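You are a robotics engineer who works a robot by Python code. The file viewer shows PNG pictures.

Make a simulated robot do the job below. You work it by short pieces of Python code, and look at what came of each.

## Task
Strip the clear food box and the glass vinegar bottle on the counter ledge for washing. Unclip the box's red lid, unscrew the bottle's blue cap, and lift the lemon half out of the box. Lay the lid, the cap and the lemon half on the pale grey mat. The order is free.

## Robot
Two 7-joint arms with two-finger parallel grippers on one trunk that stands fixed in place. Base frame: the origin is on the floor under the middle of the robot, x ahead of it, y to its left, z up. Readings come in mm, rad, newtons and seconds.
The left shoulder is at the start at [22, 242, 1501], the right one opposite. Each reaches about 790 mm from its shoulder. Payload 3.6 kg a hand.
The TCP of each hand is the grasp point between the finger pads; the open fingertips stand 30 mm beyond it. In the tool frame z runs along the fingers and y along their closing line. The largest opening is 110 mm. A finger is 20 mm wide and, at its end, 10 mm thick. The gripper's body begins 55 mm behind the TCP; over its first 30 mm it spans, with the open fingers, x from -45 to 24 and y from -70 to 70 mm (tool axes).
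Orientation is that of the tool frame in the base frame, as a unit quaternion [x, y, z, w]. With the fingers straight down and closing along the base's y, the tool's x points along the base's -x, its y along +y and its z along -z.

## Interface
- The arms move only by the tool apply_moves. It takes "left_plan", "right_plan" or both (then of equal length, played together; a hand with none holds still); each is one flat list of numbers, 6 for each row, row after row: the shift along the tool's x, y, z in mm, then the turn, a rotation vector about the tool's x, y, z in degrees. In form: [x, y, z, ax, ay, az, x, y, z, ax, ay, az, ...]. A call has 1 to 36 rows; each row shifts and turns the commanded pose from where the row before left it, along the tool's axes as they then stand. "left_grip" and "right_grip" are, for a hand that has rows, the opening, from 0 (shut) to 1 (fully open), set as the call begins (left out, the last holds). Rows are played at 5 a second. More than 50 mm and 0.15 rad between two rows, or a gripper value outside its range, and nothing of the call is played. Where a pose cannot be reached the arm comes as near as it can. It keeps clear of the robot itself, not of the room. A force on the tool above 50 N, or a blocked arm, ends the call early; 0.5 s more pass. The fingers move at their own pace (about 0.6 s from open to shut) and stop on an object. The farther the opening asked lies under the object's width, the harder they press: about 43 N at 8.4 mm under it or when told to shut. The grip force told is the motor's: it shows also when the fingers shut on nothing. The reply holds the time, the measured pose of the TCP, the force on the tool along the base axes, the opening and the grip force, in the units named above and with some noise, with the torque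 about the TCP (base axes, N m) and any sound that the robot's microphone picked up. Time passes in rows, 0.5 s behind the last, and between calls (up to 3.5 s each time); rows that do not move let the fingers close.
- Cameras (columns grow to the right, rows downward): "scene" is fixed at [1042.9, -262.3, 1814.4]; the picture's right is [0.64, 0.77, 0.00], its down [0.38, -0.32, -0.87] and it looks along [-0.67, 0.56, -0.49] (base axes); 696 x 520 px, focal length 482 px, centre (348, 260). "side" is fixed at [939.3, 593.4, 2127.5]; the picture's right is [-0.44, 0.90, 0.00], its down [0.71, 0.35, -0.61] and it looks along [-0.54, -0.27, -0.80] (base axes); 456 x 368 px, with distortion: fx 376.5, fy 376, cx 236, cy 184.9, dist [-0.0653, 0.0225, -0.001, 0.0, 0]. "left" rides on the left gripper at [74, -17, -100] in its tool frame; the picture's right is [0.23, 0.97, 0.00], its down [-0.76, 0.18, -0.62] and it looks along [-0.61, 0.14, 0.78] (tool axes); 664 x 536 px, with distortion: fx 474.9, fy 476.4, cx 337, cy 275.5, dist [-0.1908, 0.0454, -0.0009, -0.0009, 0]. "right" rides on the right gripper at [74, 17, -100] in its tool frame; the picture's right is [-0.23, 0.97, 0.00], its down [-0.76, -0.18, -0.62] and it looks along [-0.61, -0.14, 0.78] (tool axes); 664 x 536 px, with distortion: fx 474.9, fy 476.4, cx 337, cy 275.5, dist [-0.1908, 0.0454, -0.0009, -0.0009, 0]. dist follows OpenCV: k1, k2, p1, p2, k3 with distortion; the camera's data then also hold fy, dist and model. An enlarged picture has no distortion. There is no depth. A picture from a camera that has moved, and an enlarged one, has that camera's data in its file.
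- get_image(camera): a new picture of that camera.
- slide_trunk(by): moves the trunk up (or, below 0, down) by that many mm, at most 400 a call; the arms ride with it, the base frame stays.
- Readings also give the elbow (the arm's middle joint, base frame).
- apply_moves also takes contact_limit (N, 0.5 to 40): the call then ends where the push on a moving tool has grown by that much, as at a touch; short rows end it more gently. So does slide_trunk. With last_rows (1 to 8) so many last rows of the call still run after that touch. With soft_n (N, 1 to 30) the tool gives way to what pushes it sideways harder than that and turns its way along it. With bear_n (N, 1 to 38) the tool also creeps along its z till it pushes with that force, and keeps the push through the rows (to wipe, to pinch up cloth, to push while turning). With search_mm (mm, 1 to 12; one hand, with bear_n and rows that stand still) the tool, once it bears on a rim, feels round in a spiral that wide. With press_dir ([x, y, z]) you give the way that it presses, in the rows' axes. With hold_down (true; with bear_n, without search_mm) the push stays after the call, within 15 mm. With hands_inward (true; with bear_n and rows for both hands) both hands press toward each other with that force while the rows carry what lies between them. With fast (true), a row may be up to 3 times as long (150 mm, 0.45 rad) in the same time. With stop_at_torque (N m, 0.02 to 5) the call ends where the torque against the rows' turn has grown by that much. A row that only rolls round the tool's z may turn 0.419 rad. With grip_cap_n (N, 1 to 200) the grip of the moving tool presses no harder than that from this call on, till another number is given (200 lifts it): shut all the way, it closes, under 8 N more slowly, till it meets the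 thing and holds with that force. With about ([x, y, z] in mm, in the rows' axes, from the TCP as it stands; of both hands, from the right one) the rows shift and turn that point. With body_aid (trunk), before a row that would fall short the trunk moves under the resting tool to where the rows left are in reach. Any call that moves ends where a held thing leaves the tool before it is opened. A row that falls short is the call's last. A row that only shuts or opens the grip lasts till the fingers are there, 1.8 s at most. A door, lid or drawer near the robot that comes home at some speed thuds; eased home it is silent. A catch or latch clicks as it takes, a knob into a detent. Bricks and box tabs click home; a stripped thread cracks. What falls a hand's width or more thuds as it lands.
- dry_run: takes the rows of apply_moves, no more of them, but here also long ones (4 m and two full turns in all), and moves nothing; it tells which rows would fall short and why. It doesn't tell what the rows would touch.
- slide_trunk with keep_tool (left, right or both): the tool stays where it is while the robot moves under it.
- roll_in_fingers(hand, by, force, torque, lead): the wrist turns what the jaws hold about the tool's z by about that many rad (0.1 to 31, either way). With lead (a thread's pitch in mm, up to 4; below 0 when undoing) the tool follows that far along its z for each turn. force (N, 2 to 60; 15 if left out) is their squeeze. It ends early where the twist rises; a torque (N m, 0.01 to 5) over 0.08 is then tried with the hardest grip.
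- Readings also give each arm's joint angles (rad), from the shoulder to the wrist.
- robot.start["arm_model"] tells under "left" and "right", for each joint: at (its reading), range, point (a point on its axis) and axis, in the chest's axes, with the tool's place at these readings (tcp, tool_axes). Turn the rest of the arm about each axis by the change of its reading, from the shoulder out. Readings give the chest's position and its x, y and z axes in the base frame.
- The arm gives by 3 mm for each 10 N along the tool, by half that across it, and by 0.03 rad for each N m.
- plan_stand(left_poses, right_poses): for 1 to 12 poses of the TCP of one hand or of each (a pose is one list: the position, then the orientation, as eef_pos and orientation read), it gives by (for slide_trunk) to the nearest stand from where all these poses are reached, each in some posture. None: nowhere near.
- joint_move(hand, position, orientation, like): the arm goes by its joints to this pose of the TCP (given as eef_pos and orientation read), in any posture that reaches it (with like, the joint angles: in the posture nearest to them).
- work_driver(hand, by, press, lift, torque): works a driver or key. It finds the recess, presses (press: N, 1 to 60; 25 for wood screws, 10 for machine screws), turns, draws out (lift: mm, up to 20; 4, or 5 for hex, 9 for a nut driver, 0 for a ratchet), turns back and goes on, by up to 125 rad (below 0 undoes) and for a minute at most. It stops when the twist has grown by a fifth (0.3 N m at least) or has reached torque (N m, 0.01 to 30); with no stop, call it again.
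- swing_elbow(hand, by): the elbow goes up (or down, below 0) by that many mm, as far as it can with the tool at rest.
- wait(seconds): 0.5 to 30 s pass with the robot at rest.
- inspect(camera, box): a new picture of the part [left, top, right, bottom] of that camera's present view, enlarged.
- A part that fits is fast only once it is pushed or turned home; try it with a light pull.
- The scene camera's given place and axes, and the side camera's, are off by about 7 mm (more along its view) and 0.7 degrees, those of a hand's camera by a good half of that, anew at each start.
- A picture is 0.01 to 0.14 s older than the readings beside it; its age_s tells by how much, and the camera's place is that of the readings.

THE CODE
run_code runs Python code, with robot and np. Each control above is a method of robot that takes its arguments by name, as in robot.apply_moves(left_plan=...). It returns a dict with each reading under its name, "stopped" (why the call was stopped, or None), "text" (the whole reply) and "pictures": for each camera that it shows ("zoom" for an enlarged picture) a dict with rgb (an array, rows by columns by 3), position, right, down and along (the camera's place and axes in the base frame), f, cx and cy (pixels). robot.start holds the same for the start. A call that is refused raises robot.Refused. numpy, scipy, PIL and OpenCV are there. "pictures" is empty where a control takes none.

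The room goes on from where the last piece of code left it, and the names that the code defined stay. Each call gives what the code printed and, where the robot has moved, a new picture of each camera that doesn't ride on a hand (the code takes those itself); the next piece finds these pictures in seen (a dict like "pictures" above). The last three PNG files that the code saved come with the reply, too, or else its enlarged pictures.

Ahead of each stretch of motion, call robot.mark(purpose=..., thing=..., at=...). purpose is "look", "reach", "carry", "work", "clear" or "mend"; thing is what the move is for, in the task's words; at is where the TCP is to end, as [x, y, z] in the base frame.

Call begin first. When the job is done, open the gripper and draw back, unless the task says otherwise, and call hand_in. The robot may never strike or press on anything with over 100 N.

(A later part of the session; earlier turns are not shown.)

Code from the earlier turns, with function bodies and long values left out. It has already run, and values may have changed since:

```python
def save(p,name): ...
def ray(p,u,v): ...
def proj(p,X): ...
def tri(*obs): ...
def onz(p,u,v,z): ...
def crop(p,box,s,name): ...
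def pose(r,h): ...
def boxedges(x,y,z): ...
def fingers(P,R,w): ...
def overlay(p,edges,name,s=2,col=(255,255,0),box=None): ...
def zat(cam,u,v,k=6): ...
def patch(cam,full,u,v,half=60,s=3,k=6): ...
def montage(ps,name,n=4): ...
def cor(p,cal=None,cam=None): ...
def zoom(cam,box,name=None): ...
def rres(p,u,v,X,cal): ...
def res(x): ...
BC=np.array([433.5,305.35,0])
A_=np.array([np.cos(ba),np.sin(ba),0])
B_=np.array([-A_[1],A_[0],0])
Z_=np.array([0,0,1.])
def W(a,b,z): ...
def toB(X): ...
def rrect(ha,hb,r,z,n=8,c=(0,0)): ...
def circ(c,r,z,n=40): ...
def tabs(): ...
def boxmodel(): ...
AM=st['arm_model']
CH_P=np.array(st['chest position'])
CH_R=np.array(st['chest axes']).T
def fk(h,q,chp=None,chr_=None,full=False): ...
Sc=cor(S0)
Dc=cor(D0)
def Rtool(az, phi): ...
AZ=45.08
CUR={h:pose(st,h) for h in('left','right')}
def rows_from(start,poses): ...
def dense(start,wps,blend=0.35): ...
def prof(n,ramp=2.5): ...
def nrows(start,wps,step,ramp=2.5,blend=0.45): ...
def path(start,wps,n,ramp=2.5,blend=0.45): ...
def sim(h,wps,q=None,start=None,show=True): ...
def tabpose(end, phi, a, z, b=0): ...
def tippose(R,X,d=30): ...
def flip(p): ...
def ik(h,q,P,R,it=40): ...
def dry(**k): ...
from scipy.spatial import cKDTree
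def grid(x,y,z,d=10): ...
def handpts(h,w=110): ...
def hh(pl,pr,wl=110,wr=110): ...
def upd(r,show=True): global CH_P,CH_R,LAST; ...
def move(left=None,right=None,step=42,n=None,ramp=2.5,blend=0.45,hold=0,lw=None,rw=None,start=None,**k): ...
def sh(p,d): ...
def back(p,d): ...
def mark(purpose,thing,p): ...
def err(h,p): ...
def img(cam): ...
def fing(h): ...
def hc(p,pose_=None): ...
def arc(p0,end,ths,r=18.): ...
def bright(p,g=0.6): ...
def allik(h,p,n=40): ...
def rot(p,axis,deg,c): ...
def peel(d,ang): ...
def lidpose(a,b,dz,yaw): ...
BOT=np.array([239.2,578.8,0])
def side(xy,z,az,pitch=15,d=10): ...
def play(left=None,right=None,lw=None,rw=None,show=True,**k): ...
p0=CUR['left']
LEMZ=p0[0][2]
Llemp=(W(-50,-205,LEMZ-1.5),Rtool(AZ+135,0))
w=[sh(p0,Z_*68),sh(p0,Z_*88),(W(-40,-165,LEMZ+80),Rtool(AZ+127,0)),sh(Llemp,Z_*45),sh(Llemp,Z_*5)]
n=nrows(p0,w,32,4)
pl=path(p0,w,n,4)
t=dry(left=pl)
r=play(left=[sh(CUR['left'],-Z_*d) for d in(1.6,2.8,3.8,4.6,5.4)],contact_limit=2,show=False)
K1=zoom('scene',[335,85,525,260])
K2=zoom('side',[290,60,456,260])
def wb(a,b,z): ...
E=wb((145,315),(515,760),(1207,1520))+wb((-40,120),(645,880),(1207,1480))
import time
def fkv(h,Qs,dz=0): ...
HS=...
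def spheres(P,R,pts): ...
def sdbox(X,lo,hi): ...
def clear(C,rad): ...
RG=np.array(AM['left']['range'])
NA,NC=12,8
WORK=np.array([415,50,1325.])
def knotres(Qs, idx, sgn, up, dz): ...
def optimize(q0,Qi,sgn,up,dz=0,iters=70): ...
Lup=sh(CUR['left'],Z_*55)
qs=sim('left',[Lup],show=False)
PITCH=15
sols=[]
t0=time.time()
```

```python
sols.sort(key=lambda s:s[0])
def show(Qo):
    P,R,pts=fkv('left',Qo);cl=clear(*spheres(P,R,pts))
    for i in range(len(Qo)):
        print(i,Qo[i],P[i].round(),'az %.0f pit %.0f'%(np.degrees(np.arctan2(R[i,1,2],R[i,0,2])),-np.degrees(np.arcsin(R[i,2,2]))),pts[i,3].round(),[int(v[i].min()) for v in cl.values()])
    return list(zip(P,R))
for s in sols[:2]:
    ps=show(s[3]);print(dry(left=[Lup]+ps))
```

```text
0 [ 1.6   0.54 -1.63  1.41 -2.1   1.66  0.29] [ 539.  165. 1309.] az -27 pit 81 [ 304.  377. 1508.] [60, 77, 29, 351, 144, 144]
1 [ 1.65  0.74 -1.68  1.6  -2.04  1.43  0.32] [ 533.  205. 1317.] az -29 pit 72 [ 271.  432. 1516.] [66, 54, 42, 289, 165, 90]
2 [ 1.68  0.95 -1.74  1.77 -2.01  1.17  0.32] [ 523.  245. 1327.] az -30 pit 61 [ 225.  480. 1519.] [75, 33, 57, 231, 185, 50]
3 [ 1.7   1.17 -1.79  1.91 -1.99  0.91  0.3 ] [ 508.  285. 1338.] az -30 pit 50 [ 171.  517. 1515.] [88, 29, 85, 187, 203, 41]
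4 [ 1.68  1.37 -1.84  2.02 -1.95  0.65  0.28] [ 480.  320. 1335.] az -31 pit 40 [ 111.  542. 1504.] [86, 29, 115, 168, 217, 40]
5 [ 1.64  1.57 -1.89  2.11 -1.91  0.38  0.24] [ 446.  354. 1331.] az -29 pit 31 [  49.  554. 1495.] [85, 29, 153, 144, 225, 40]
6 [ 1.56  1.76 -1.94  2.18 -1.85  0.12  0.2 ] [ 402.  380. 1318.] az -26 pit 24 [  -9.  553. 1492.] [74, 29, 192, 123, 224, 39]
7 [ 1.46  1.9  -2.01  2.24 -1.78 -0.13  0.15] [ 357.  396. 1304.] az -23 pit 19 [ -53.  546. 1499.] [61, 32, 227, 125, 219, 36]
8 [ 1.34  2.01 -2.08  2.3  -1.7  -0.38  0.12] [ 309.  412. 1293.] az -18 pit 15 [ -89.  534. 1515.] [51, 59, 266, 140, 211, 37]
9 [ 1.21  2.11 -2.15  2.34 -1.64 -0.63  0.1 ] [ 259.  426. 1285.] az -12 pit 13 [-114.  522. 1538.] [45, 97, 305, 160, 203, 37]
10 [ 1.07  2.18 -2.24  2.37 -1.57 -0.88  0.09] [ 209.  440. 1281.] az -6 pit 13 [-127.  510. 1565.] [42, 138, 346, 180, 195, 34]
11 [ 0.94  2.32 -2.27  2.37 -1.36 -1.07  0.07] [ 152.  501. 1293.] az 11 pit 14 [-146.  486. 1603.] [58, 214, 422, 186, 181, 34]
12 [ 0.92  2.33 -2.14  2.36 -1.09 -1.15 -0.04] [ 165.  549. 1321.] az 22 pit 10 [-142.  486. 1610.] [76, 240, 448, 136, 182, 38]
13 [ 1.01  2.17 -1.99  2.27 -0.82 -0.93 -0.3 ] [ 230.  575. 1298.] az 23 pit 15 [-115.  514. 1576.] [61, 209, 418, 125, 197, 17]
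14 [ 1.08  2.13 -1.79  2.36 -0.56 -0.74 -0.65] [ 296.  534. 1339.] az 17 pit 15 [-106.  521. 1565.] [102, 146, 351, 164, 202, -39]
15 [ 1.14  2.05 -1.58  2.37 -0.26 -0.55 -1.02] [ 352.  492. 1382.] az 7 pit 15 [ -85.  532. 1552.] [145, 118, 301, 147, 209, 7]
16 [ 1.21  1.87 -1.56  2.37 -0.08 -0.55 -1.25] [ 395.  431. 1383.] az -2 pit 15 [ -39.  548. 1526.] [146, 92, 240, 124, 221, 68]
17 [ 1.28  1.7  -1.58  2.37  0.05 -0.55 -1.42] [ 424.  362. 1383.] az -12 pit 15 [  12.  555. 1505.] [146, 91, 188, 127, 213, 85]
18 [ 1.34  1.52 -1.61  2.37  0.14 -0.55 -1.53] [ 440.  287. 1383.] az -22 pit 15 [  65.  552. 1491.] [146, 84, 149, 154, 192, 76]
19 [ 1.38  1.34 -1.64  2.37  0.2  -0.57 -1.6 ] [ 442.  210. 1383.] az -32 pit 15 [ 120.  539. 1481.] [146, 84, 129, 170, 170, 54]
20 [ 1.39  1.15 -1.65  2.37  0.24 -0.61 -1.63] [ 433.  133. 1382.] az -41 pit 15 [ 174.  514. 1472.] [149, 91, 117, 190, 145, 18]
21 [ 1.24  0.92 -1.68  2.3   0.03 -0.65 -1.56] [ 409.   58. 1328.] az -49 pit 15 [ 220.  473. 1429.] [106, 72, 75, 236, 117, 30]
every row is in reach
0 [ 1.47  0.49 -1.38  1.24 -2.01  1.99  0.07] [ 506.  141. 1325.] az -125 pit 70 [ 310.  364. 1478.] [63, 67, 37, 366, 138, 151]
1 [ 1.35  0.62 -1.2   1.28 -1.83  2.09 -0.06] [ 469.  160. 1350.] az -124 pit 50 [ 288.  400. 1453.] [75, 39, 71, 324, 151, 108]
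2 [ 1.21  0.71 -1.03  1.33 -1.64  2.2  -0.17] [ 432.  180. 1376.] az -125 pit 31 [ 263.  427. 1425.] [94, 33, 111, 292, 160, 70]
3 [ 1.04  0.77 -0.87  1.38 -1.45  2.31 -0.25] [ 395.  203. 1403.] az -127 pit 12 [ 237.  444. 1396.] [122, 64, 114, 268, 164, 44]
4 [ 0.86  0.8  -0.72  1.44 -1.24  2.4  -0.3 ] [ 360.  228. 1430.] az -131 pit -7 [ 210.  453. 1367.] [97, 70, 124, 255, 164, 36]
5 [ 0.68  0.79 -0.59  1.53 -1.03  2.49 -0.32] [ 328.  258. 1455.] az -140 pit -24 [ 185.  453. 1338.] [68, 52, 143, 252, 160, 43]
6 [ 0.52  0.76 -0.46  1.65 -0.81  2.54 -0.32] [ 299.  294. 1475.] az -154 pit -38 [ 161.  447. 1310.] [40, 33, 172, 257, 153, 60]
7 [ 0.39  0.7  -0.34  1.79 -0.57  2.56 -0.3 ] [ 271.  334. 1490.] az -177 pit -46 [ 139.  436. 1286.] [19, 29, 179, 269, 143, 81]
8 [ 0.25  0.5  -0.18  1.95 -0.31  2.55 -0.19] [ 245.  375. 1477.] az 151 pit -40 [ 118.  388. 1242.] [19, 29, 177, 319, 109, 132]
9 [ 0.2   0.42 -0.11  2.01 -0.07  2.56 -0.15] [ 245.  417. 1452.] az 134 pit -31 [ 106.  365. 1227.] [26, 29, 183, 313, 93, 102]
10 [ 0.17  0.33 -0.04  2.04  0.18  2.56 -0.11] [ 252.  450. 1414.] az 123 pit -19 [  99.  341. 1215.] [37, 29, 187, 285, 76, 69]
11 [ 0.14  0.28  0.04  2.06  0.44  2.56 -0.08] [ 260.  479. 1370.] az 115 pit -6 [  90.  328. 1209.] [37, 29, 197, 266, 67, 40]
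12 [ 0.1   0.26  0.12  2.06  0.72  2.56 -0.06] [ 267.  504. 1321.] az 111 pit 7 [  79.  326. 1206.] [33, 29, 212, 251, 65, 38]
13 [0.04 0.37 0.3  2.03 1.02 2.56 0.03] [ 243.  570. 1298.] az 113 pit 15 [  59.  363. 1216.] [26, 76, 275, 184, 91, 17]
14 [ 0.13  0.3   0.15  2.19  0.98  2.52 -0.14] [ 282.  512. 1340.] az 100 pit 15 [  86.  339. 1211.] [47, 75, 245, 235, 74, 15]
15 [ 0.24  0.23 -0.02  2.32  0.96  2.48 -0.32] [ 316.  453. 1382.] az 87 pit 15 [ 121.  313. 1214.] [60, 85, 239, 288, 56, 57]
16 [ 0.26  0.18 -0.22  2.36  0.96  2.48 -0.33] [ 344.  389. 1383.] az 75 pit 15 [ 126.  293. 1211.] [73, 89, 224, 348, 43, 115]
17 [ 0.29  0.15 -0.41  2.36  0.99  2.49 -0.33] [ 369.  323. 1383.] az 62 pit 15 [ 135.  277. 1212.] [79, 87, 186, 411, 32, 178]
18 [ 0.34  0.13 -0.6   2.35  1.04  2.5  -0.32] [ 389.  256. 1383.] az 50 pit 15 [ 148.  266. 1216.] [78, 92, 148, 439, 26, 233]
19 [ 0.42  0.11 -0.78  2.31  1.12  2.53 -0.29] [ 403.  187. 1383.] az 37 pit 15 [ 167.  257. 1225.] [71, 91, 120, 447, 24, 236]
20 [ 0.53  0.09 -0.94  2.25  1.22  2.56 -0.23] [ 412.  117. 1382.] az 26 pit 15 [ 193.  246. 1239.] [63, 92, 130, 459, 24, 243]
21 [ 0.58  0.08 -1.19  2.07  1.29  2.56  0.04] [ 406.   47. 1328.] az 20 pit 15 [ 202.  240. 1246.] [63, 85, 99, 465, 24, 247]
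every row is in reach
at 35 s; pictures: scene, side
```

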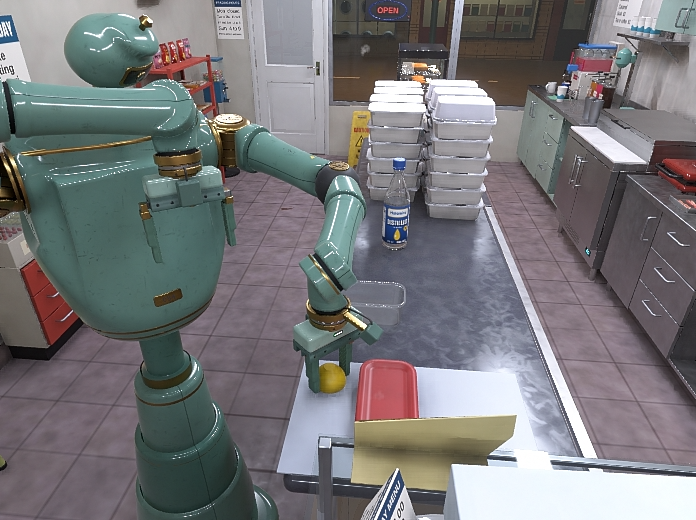

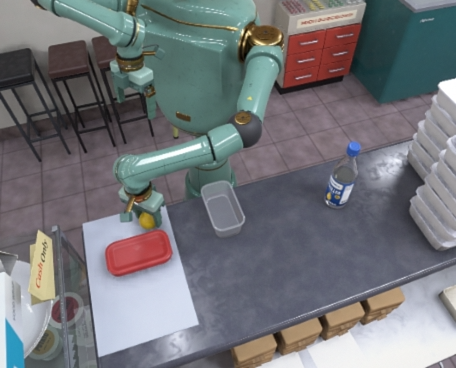

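```python
from scipy.interpolate import CubicSpline
_clear=clear
def clear(C,rad):
    d=_clear(C,rad);d['box']=d['box']-12;d['bottle'][:,:len(HS)+1]-=12;return d
c,v,Qo=optimize(qs,sols[0][3],-1,1);clear=_clear
ps=show(Qo)
AZG=float(np.degrees(np.arctan2(ps[NA+1][1][1,2],ps[NA+1][1][0,2])));Lg=side(BOT,1295,AZG)
hz=np.array([np.cos(np.radians(AZG)),np.sin(np.radians(AZG)),0]);Lpre=sh(Lg,-hz*68+Z_*14)
wa=ps[:NA]+[Lpre]
n=nrows(Lup,wa,40);pa=path(Lup,wa,n);print(n,AZG)
def check(poses,q,dzs=None):
    out=[]
    for P,R in poses:
        q,e,pts=ik('left',q,P,R);out.append(q)
    P,R,pts=fkv('left',np.array(out));cl=clear(*spheres(P,R,pts));print({k:v.min(1).round().astype(int).tolist() for k,v in cl.items() if k in('box','bottle','stack','counter')});print(np.array(out)[:,4:].T);return q
q=check(pa,qs)
print(dry(left=[Lup]+pa+[Lg]+ps[NA+2:]),hh(pa,[CUR['right']]*n).min())
```

```text
0 [ 1.58  0.56 -1.57  1.45 -2.13  1.7   0.28] [ 528.  158. 1314.] az -37 pit 81 [ 302.  382. 1503.] [64, 77, 33, 346, 146, 137]
1 [ 1.59  0.78 -1.57  1.69 -2.08  1.5   0.3 ] [ 512.  191. 1329.] az -38 pit 71 [ 265.  439. 1506.] [76, 56, 56, 280, 169, 77]
2 [ 1.59  1.   -1.57  1.9  -2.05  1.28  0.3 ] [ 491.  224. 1344.] az -37 pit 60 [ 215.  488. 1506.] [91, 41, 78, 221, 189, 36]
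3 [ 1.58  1.23 -1.58  2.08 -2.03  1.04  0.29] [ 465.  258. 1355.] az -36 pit 50 [ 153.  526. 1503.] [103, 41, 109, 178, 207, 40]
4 [ 1.53  1.46 -1.61  2.21 -1.99  0.77  0.27] [ 433.  292. 1353.] az -35 pit 41 [  86.  549. 1498.] [103, 41, 140, 169, 221, 59]
5 [ 1.47  1.68 -1.66  2.3  -1.96  0.48  0.24] [ 398.  324. 1349.] az -33 pit 33 [  17.  555. 1500.] [103, 41, 175, 129, 226, 73]
6 [ 1.36  1.86 -1.76  2.35 -1.91  0.18  0.23] [ 358.  354. 1327.] az -30 pit 27 [ -38.  549. 1510.] [82, 41, 209, 122, 214, 65]
7 [ 1.25  1.99 -1.87  2.36 -1.86 -0.13  0.22] [ 316.  380. 1305.] az -25 pit 23 [ -77.  538. 1527.] [60, 45, 246, 135, 205, 62]
8 [ 1.13  2.09 -1.99  2.37 -1.8  -0.44  0.21] [ 268.  405. 1287.] az -20 pit 19 [-102.  526. 1549.] [44, 81, 289, 155, 198, 46]
9 [ 1.01  2.18 -2.12  2.37 -1.73 -0.72  0.21] [ 216.  427. 1277.] az -13 pit 18 [-118.  513. 1574.] [35, 129, 336, 177, 196, 46]
10 [ 0.89  2.25 -2.24  2.37 -1.63 -0.97  0.2 ] [ 161.  446. 1275.] az -5 pit 18 [-126.  500. 1601.] [33, 179, 385, 192, 189, 46]
11 [ 0.83  2.32 -2.23  2.37 -1.39 -1.1   0.13] [ 139.  501. 1292.] az 10 pit 17 [-133.  486. 1621.] [56, 223, 432, 186, 182, 46]
12 [ 0.84  2.32 -2.1   2.35 -1.12 -1.14  0.02] [ 164.  552. 1321.] az 20 pit 12 [-132.  487. 1623.] [79, 243, 451, 134, 183, 39]
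13 [ 0.92  2.16 -1.95  2.25 -0.88 -0.95 -0.21] [ 230.  575. 1298.] az 21 pit 15 [-104.  516. 1586.] [61, 210, 418, 126, 199, 17]
14 [ 0.98  2.13 -1.73  2.35 -0.65 -0.75 -0.54] [ 294.  534. 1339.] az 15 pit 15 [ -98.  521. 1578.] [102, 147, 352, 166, 202, -39]
15 [ 1.03  2.06 -1.51  2.37 -0.37 -0.55 -0.88] [ 350.  491. 1382.] az 6 pit 15 [ -82.  530. 1567.] [145, 119, 303, 152, 208, 6]
16 [ 1.08  1.89 -1.46  2.37 -0.16 -0.55 -1.15] [ 393.  433. 1383.] az -2 pit 15 [ -37.  547. 1538.] [146, 92, 242, 127, 220, 66]
17 [ 1.13  1.71 -1.45  2.37  0.01 -0.55 -1.37] [ 423.  364. 1383.] az -11 pit 15 [  11.  555. 1511.] [146, 91, 190, 127, 214, 84]
18 [ 1.18  1.53 -1.45  2.37  0.15 -0.55 -1.54] [ 439.  290. 1383.] az -22 pit 15 [  62.  552. 1490.] [146, 84, 150, 152, 193, 77]
19 [ 1.22  1.35 -1.47  2.37  0.26 -0.57 -1.68] [ 442.  213. 1383.] az -32 pit 15 [ 114.  540. 1471.] [146, 84, 129, 170, 171, 56]
20 [ 1.24  1.16 -1.48  2.37  0.34 -0.61 -1.76] [ 433.  136. 1382.] az -41 pit 15 [ 167.  515. 1454.] [148, 91, 117, 189, 146, 19]
21 [ 1.09  0.93 -1.52  2.3   0.14 -0.62 -1.75] [ 409.   58. 1328.] az -50 pit 15 [ 209.  474. 1406.] [106, 71, 75, 233, 119, 22]
23 21.287954799967842
{'counter': [57, 60, 66, 73, 80, 88, 96, 103, 104, 104, 98, 83, 68, 55, 45, 38, 34, 35, 45, 56, 69, 73, 75], 'box': [97, 88, 75, 62, 51, 43, 38, 41, 42, 42, 36, 41, 40, 56, 83, 114, 146, 178, 200, 219, 231, 237, 239], 'stack': [405, 380, 339, 300, 264, 231, 201, 178, 169, 145, 127, 125, 131, 151, 180, 204, 218, 216, 214, 188, 159, 141, 136], 'bottle': [193, 167, 127, 89, 55, 28, 16, 31, 49, 65, 73, 68, 60, 55, 48, 48, 44, 42, 39, 42, 38, 37, 38]}
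[[-2.19 -2.19 -2.2  -2.2  -2.2  -2.18 -2.15 -2.11 -2.05 -1.99 -1.98 -2.15 -2.3  -2.33 -2.34 -2.35 -2.26 -1.85 -1.65 -1.47 -1.27 -1.13 -1.08]
 [ 1.87  1.82  1.74  1.66  1.56  1.45  1.32  1.15  0.91  0.63  0.33  0.11 -0.   -0.11 -0.22 -0.32 -0.42 -0.72 -0.85 -0.95 -0.99 -1.01 -1.03]
 [ 0.24  0.25  0.26  0.26  0.25  0.24  0.23  0.23  0.24  0.27  0.35  0.54  0.63  0.6   0.58  0.57  0.49  0.25  0.17  0.1   0.   -0.06 -0.08]]
every row is in reach 115.0
at 35 s; pictures: scene, side
```

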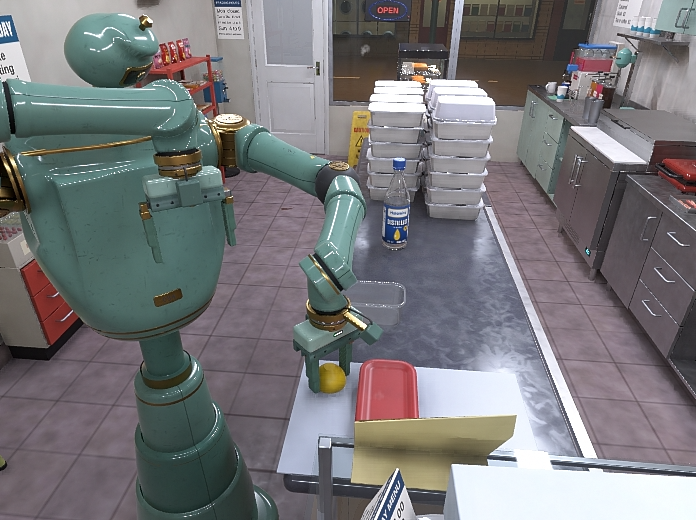

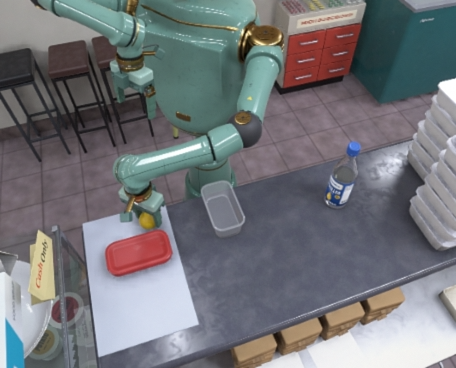

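```python
p0=CUR['left']
mark('clear','the lemon half',Lup)
r=play(left=[p0,p0,p0]+path(p0,[Lup],3,1.5),lw=76,show=False);print(r['left_width'],r['left_force'],r['stopped'])
if r['stopped'] is None and r['left_width']>70:
    mark('reach','the glass vinegar bottle',Lg)
    r=play(left=pa,lw=110);print(err('left',Lpre))
    E2=circ(BOT,15.5,1445)+circ(BOT,33,1212)+circ(BOT,33,1295)+circ(BOT,33,1333)
    L2=img('left');overlay(hc(L2),E2+fing('left'),'o1.png');B2=zoom('scene',[325,150,465,255]);overlay(cor(B2),E2+fing('left'),'o2.png')
```

```text
76.5 [0.6, -0.3, 0.1] None
t: 42.1
left_eef_pos: [165.4, 551.0, 1311.2]
left_orientation: [0.78, 0.149, 0.597, -0.113]
left_force: [-0.3, 0.0, -1.1]
left_wrist_torque: [-0.01, 0.01, -0.02]
left_width: 110.0
left_gripper_force: 0.0
left_joint angles: [1.208, 2.496, -2.164, 2.368, -1.223, -0.672, -0.262]
left_elbow: [-203.0, 446.6, 1570.8]
right_eef_pos: [344.9, -0.2, 1460.1]
right_orientation: [0.086, 0.994, -0.005, 0.067]
right_force: [-0.4, -0.3, -0.2]
right_wrist_torque: [-0.02, 0.01, 0.02]
right_width: 108.2
right_gripper_force: 0.1
right_joint angles: [2.189, 0.218, -1.731, 1.826, -1.658, 1.728, -1.965]
right_elbow: [279.5, -280.3, 1676.5]
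left joints allow a turn about the tool's z of: [4.363, -3.316]
trunk travel left (down, up): [-615.0, 148.0]
chest position: [2.0, 0.4, 1501.6]
chest axes: [[1.0, 0.0, -0.0057], [0.0, 1.0, -0.0002], [0.0057, 0.0002, 1.0]]
(array([-1.4,  0.4, -0.4]), array([ 0.24, -0.16, -0.16]))
at 42 s; pictures: scene, side, o1.png, o2.png
```

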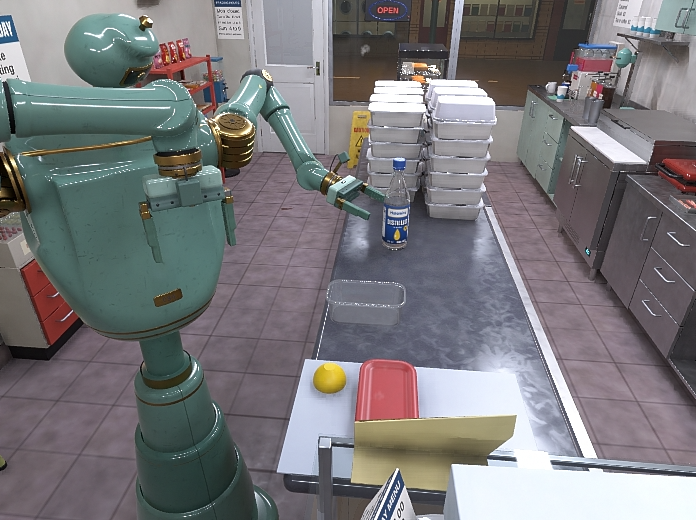

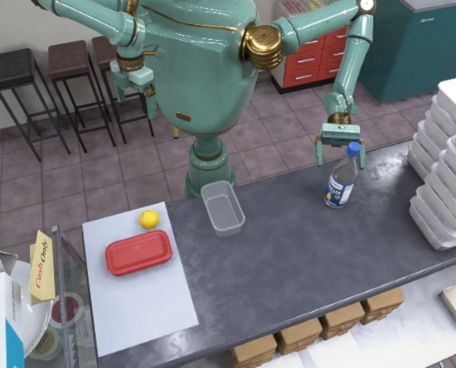

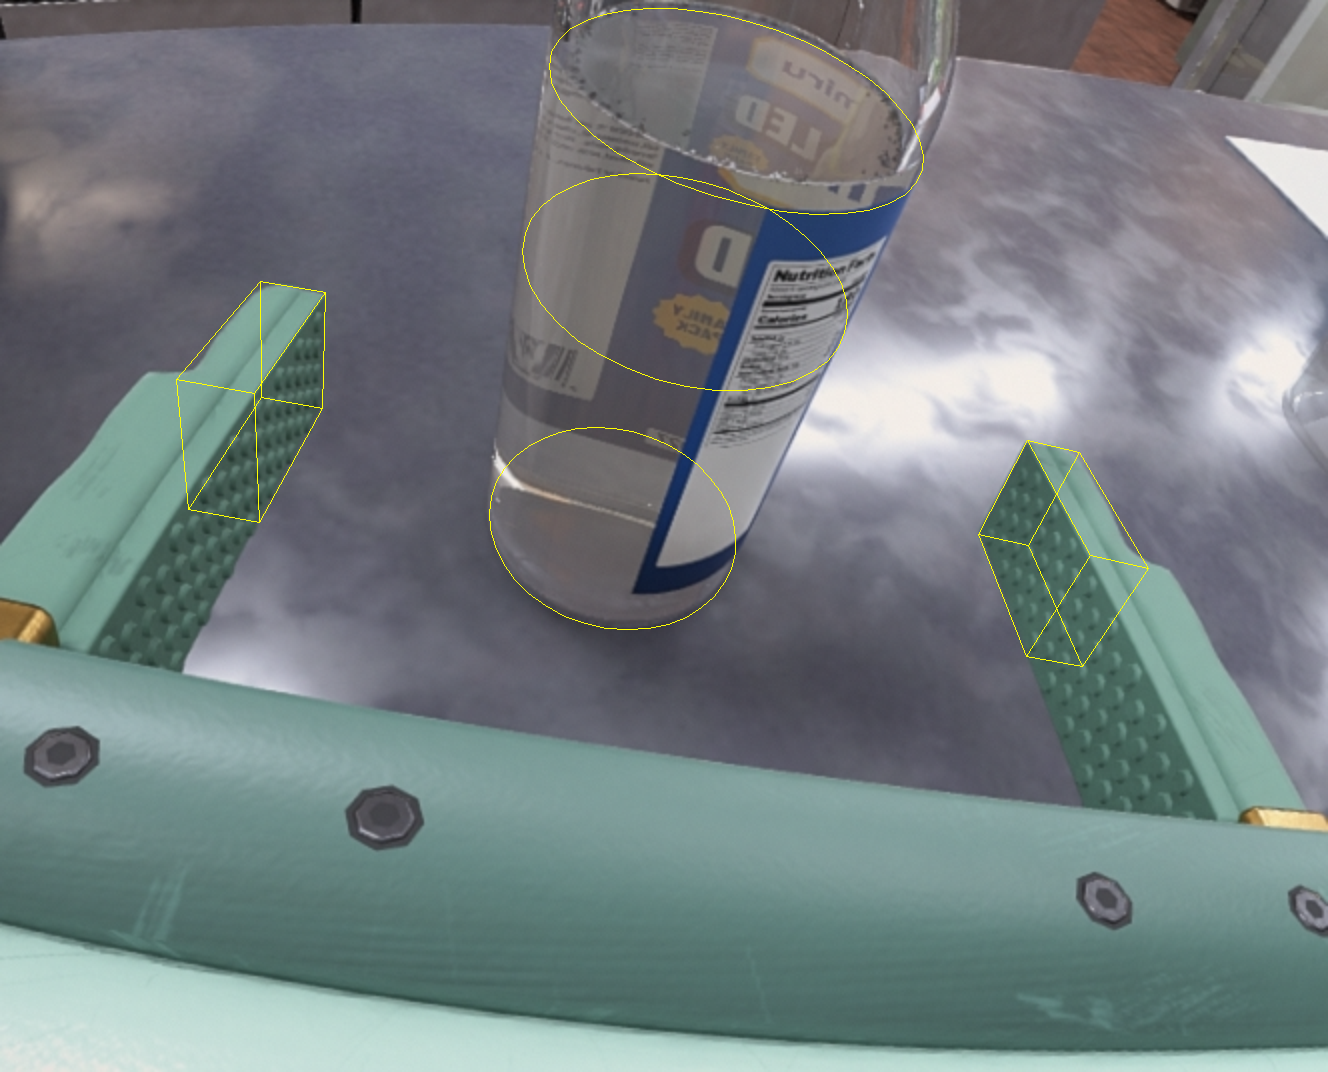

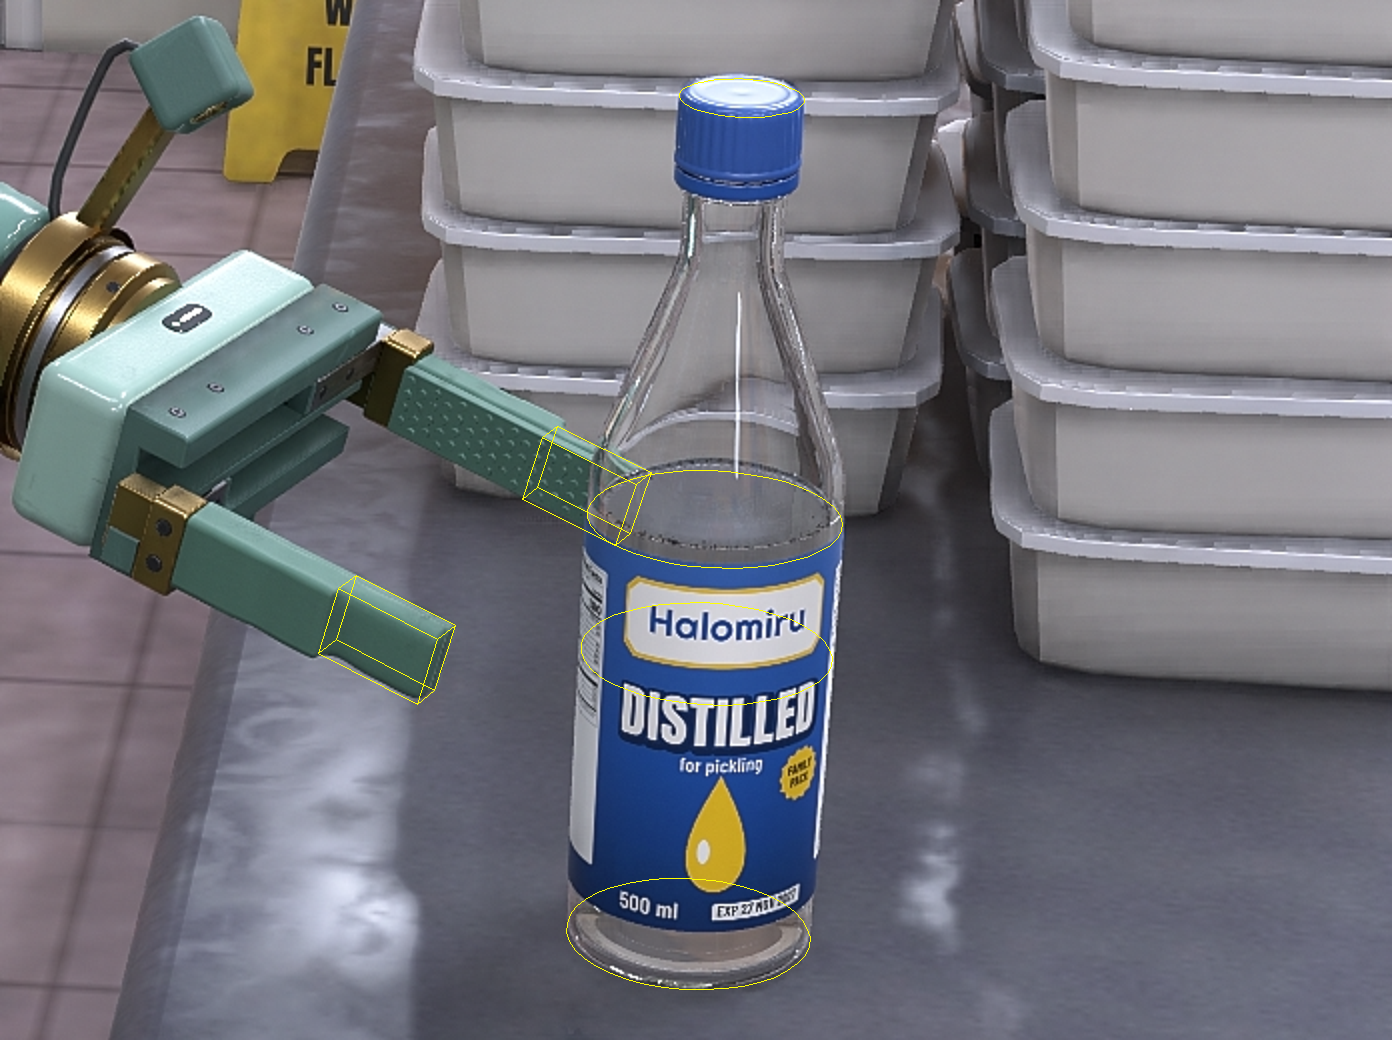

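```python
ZG=1306
Lg=side(BOT,ZG,AZG)
Lwork=side((410,55),ZG+35,-52)
wc=[side(BOT+[4,-2,0],ZG+28,AZG),side((345,500),ZG+70,5),side((428,365),ZG+86,-13),side((445,215),ZG+86,-34),side((430,125),ZG+70,-44),Lwork]
t=dry(left=[Lg]+path(Lg,wc,22));print(t)
q=sim('left',[Lg]+wc)
if t.startswith('every'):
    mark('reach','the glass vinegar bottle',Lg)
    r=play(left=path(CUR['left'],[Lg],5,2),show=False);print(r['stopped'],r['left_force'],err('left',Lg))
    if r['stopped'] is None and np.linalg.norm(err('left',Lg)[0])<4:
        r=upd(robot.apply_moves(left_plan=[0.]*30,left_grip=0,grip_cap_n=40))
    L2=img('left');overlay(hc(L2),E2+fing('left'),'o1.png');B2=zoom('scene',[325,150,465,255]);overlay(cor(B2),E2+fing('left'),'o2.png')
```

```text
every row is in reach
left [ 230.2   575.29 1308.59] q [ 0.94  2.2  -1.93  2.28 -0.88 -0.89 -0.24] err 0.0/0.0 elbow [-115.  510. 1589.] wrist [  59.  509. 1358.]
left [ 234.2   573.29 1336.59] q [ 0.91  2.27 -1.83  2.33 -0.84 -0.82 -0.27] err 0.0/0.0 elbow [-124.  499. 1607.] wrist [  63.  507. 1386.]
left [ 335.38  499.16 1378.59] q [ 0.78  2.13 -1.41  2.36 -0.69 -0.6  -0.49] err 0.0/0.0 elbow [ -73.  522. 1605.] wrist [ 153.  483. 1428.]
left [ 418.59  367.17 1394.59] q [ 0.44  1.82 -0.81  2.37 -0.23 -0.52 -1.03] err 0.0/0.0 elbow [  16.  549. 1562.] wrist [ 240.  408. 1444.]
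left [ 436.99  220.4  1394.59] q [ 0.48  1.28 -0.6   2.37  0.73 -0.58 -2.24] err 0.0/0.0 elbow [  91.  536. 1420.] wrist [ 285.  323. 1444.]
left [ 423.05  131.71 1378.59] q [ 0.61  1.03 -0.77  2.37  0.79 -0.71 -2.37] err 0.0/0.0 elbow [ 140.  499. 1367.] wrist [ 291.  259. 1428.]
left [ 404.05   62.61 1343.59] q [ 0.61  0.84 -0.91  2.32  0.73 -0.71 -2.47] err 0.0/0.0 elbow [ 164.  459. 1327.] wrist [ 291.  207. 1393.]
None [-0.7, 0.4, 0.0] (array([0.6, 0.3, 0.9]), array([ 0.15, -0.17, -0.23]))
t: 45.1
left_eef_pos: [231.0, 576.0, 1309.5]
left_orientation: [0.78, 0.145, 0.598, -0.111]
left_force: [0.2, 1.9, 2.9]
left_mean force: [0.68, 0.8, 1.65]
left_wrist_torque: [-0.01, -0.02, -0.01]
left_width: 65.5
left_gripper_force: 43.0
left_joint angles: [1.115, 2.248, -2.0, 2.271, -0.916, -0.756, -0.351]
left_elbow: [-139.2, 501.8, 1566.7]
right_eef_pos: [345.0, -0.0, 1460.0]
right_orientation: [0.085, 0.994, -0.005, 0.067]
right_force: [0.1, 0.8, -0.2]
right_mean force: [-0.16, -0.13, -0.09]
right_wrist_torque: [0.01, 0.01, 0.01]
right_width: 108.2
right_gripper_force: 0.0
right_joint angles: [2.187, 0.218, -1.731, 1.826, -1.66, 1.726, -1.965]
right_elbow: [279.5, -280.3, 1676.5]
left joints allow a turn about the tool's z of: [4.363, -4.887]
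trunk travel left (down, up): [-615.0, 148.0]
chest position: [2.2, 0.5, 1502.1]
chest axes: [[1.0, 0.0, -0.0058], [0.0, 1.0, -0.0003], [0.0058, 0.0003, 1.0]]
at 45 s; pictures: scene, side, o1.png, o2.png
```

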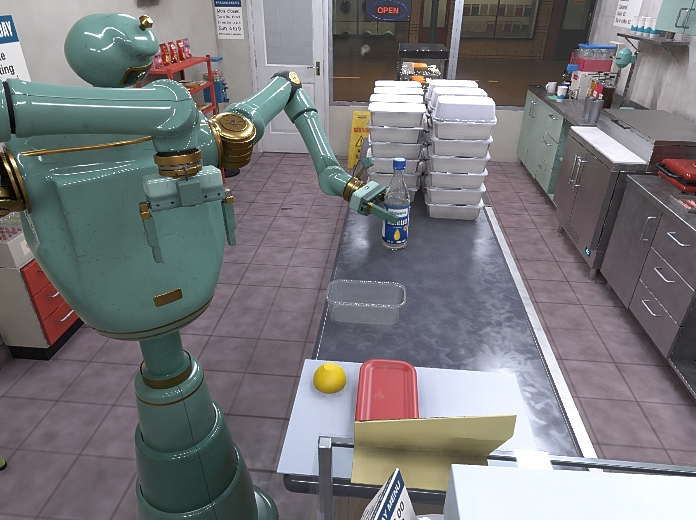

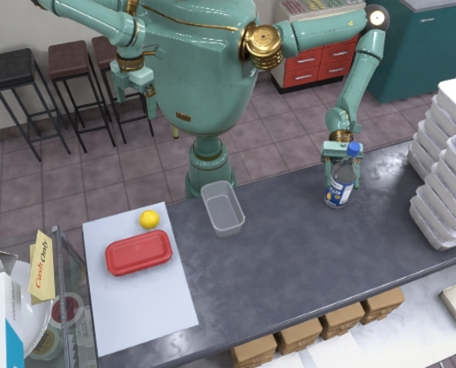

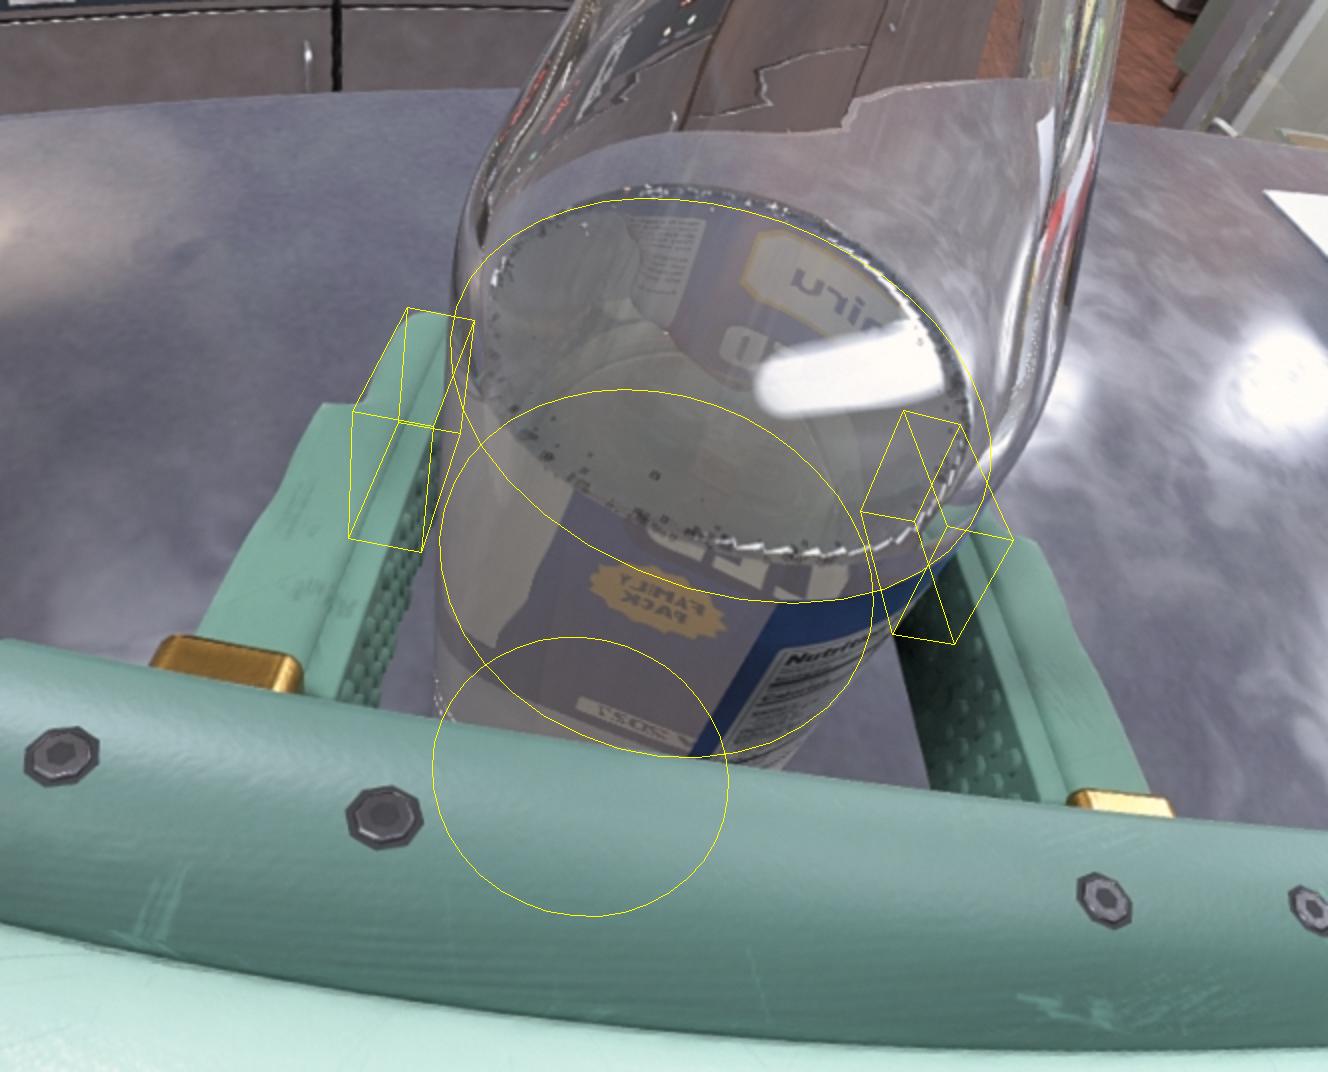

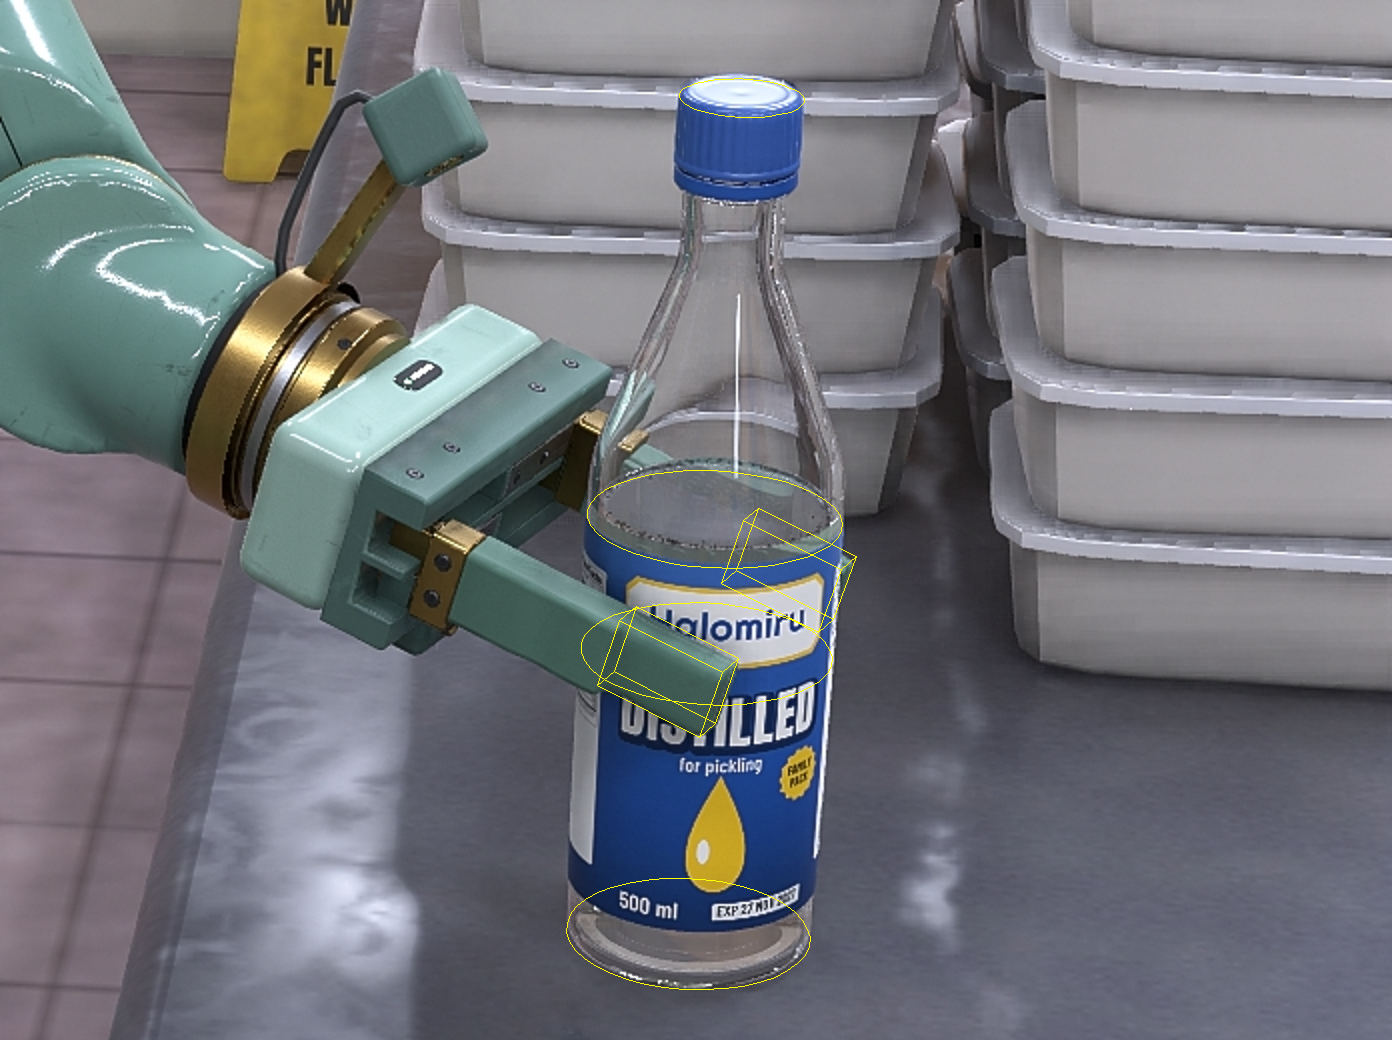

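```python
LG0=CUR['left']
bp=np.array([[BOT[0]+r_*np.cos(t_),BOT[1]+r_*np.sin(t_),z_] for z_,r_ in[(1207,33),(1250,33),(1300,33),(1355,33),(1400,16),(1428,16),(1446.5,16),(1446.5,6)] for t_ in np.linspace(0,6.28,20)])
BT=(bp-LG0[0])@LG0[1];CAPT=LG0[1].T@(np.array([BOT[0],BOT[1],1446.5])-LG0[0]);UPT=LG0[1].T@Z_
Rw=[(np.array([378,28,1530.]),Rtool(-110,0)),(np.array([410,55,1550.]),Rtool(-210,0))]
n=nrows(CUR['right'],Rw,47);pr=path(CUR['right'],Rw,n);pl=path(LG0,wc,n,4)
boxp=np.array([W(*x) for x in grid((-82,82),(-46,46),(1207,1271))])
print(n,hh(pl,pr,66,52).min(),[round(cKDTree(BT@l[1].T+l[0]).query(handpts('right',52)@r_[1].T+r_[0])[0].min()) for l,r_ in zip(pl,pr)][-9:],min(cKDTree(BT@l[1].T+l[0]).query(boxp)[0].min() for l in pl))
t=dry(left=pl,right=pr);print(t)
if t.startswith('every'):
    mark('carry','the glass vinegar bottle',Lwork)
    r=play(left=pl,right=pr,rw=50);print(err('left',Lwork),err('right',Rw[-1]))
    CAPW=CUR['left'][0]+CUR['left'][1]@CAPT;print(CAPW,CUR['left'][1]@UPT*100)
    u,v=proj(Sc,CAPW)[0];C1=zat('scene',u,v,5);u,v=proj(Dc,CAPW)[0];C2=zat('side',u,v,5);C3=img('right')
    E3=circ(CAPW,15.5,CAPW[2]-1.5)+circ(CAPW,15.5,CAPW[2]-22)+fing('right')
    overlay(cor(C1),E3,'o1.png');overlay(cor(C2),E3,'o2.png');overlay(hc(C3),E3,'o3.png')
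```

```text
27 71.0 [118, 92, 60, 29, 11, 23, 32, 38, 41] 18.24314436820006
every row is in reach
t: 51.5
left_eef_pos: [405.1, 60.6, 1343.3]
left_orientation: [0.715, -0.347, 0.545, 0.266]
left_force: [0.4, 0.4, -7.5]
left_wrist_torque: [0.04, 0.03, -0.02]
left_width: 65.5
left_gripper_force: 42.8
left_joint angles: [0.747, 0.894, -1.066, 2.327, 0.599, -0.663, -2.299]
left_elbow: [180.8, 466.7, 1352.4]
right_eef_pos: [410.7, 56.0, 1550.1]
right_orientation: [0.966, -0.26, 0.001, -0.001]
right_force: [0.3, 0.1, -0.1]
right_wrist_torque: [-0.01, 0.0, -0.02]
right_width: 50.4
right_gripper_force: 0.0
right_joint angles: [2.262, -0.068, -1.796, 1.094, -1.534, 2.049, 0.955]
right_elbow: [265.8, -193.2, 1693.0]
left joints allow a turn about the tool's z of: [2.443, -5.585]
right joints allow a turn about the tool's z of: [2.094, -3.84]
trunk travel left (down, up): [-615.0, 148.0]
chest position: [3.8, -0.2, 1502.2]
chest axes: [[1.0, 0.0, -0.0063], [0.0, 1.0, -0.0002], [0.0063, 0.0002, 1.0]]
(array([ 1. , -2. , -0.3]), array([ 0.09, -0.31, -0.15])) (array([0.7, 1. , 0.1]), array([0.14, 0.08, 0.13]))
[ 410.77   53.26 1480.26] [  0.43  -0.24 100.  ]
at 52 s; pictures: scene, side, o1.png, o2.png, o3.png
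```

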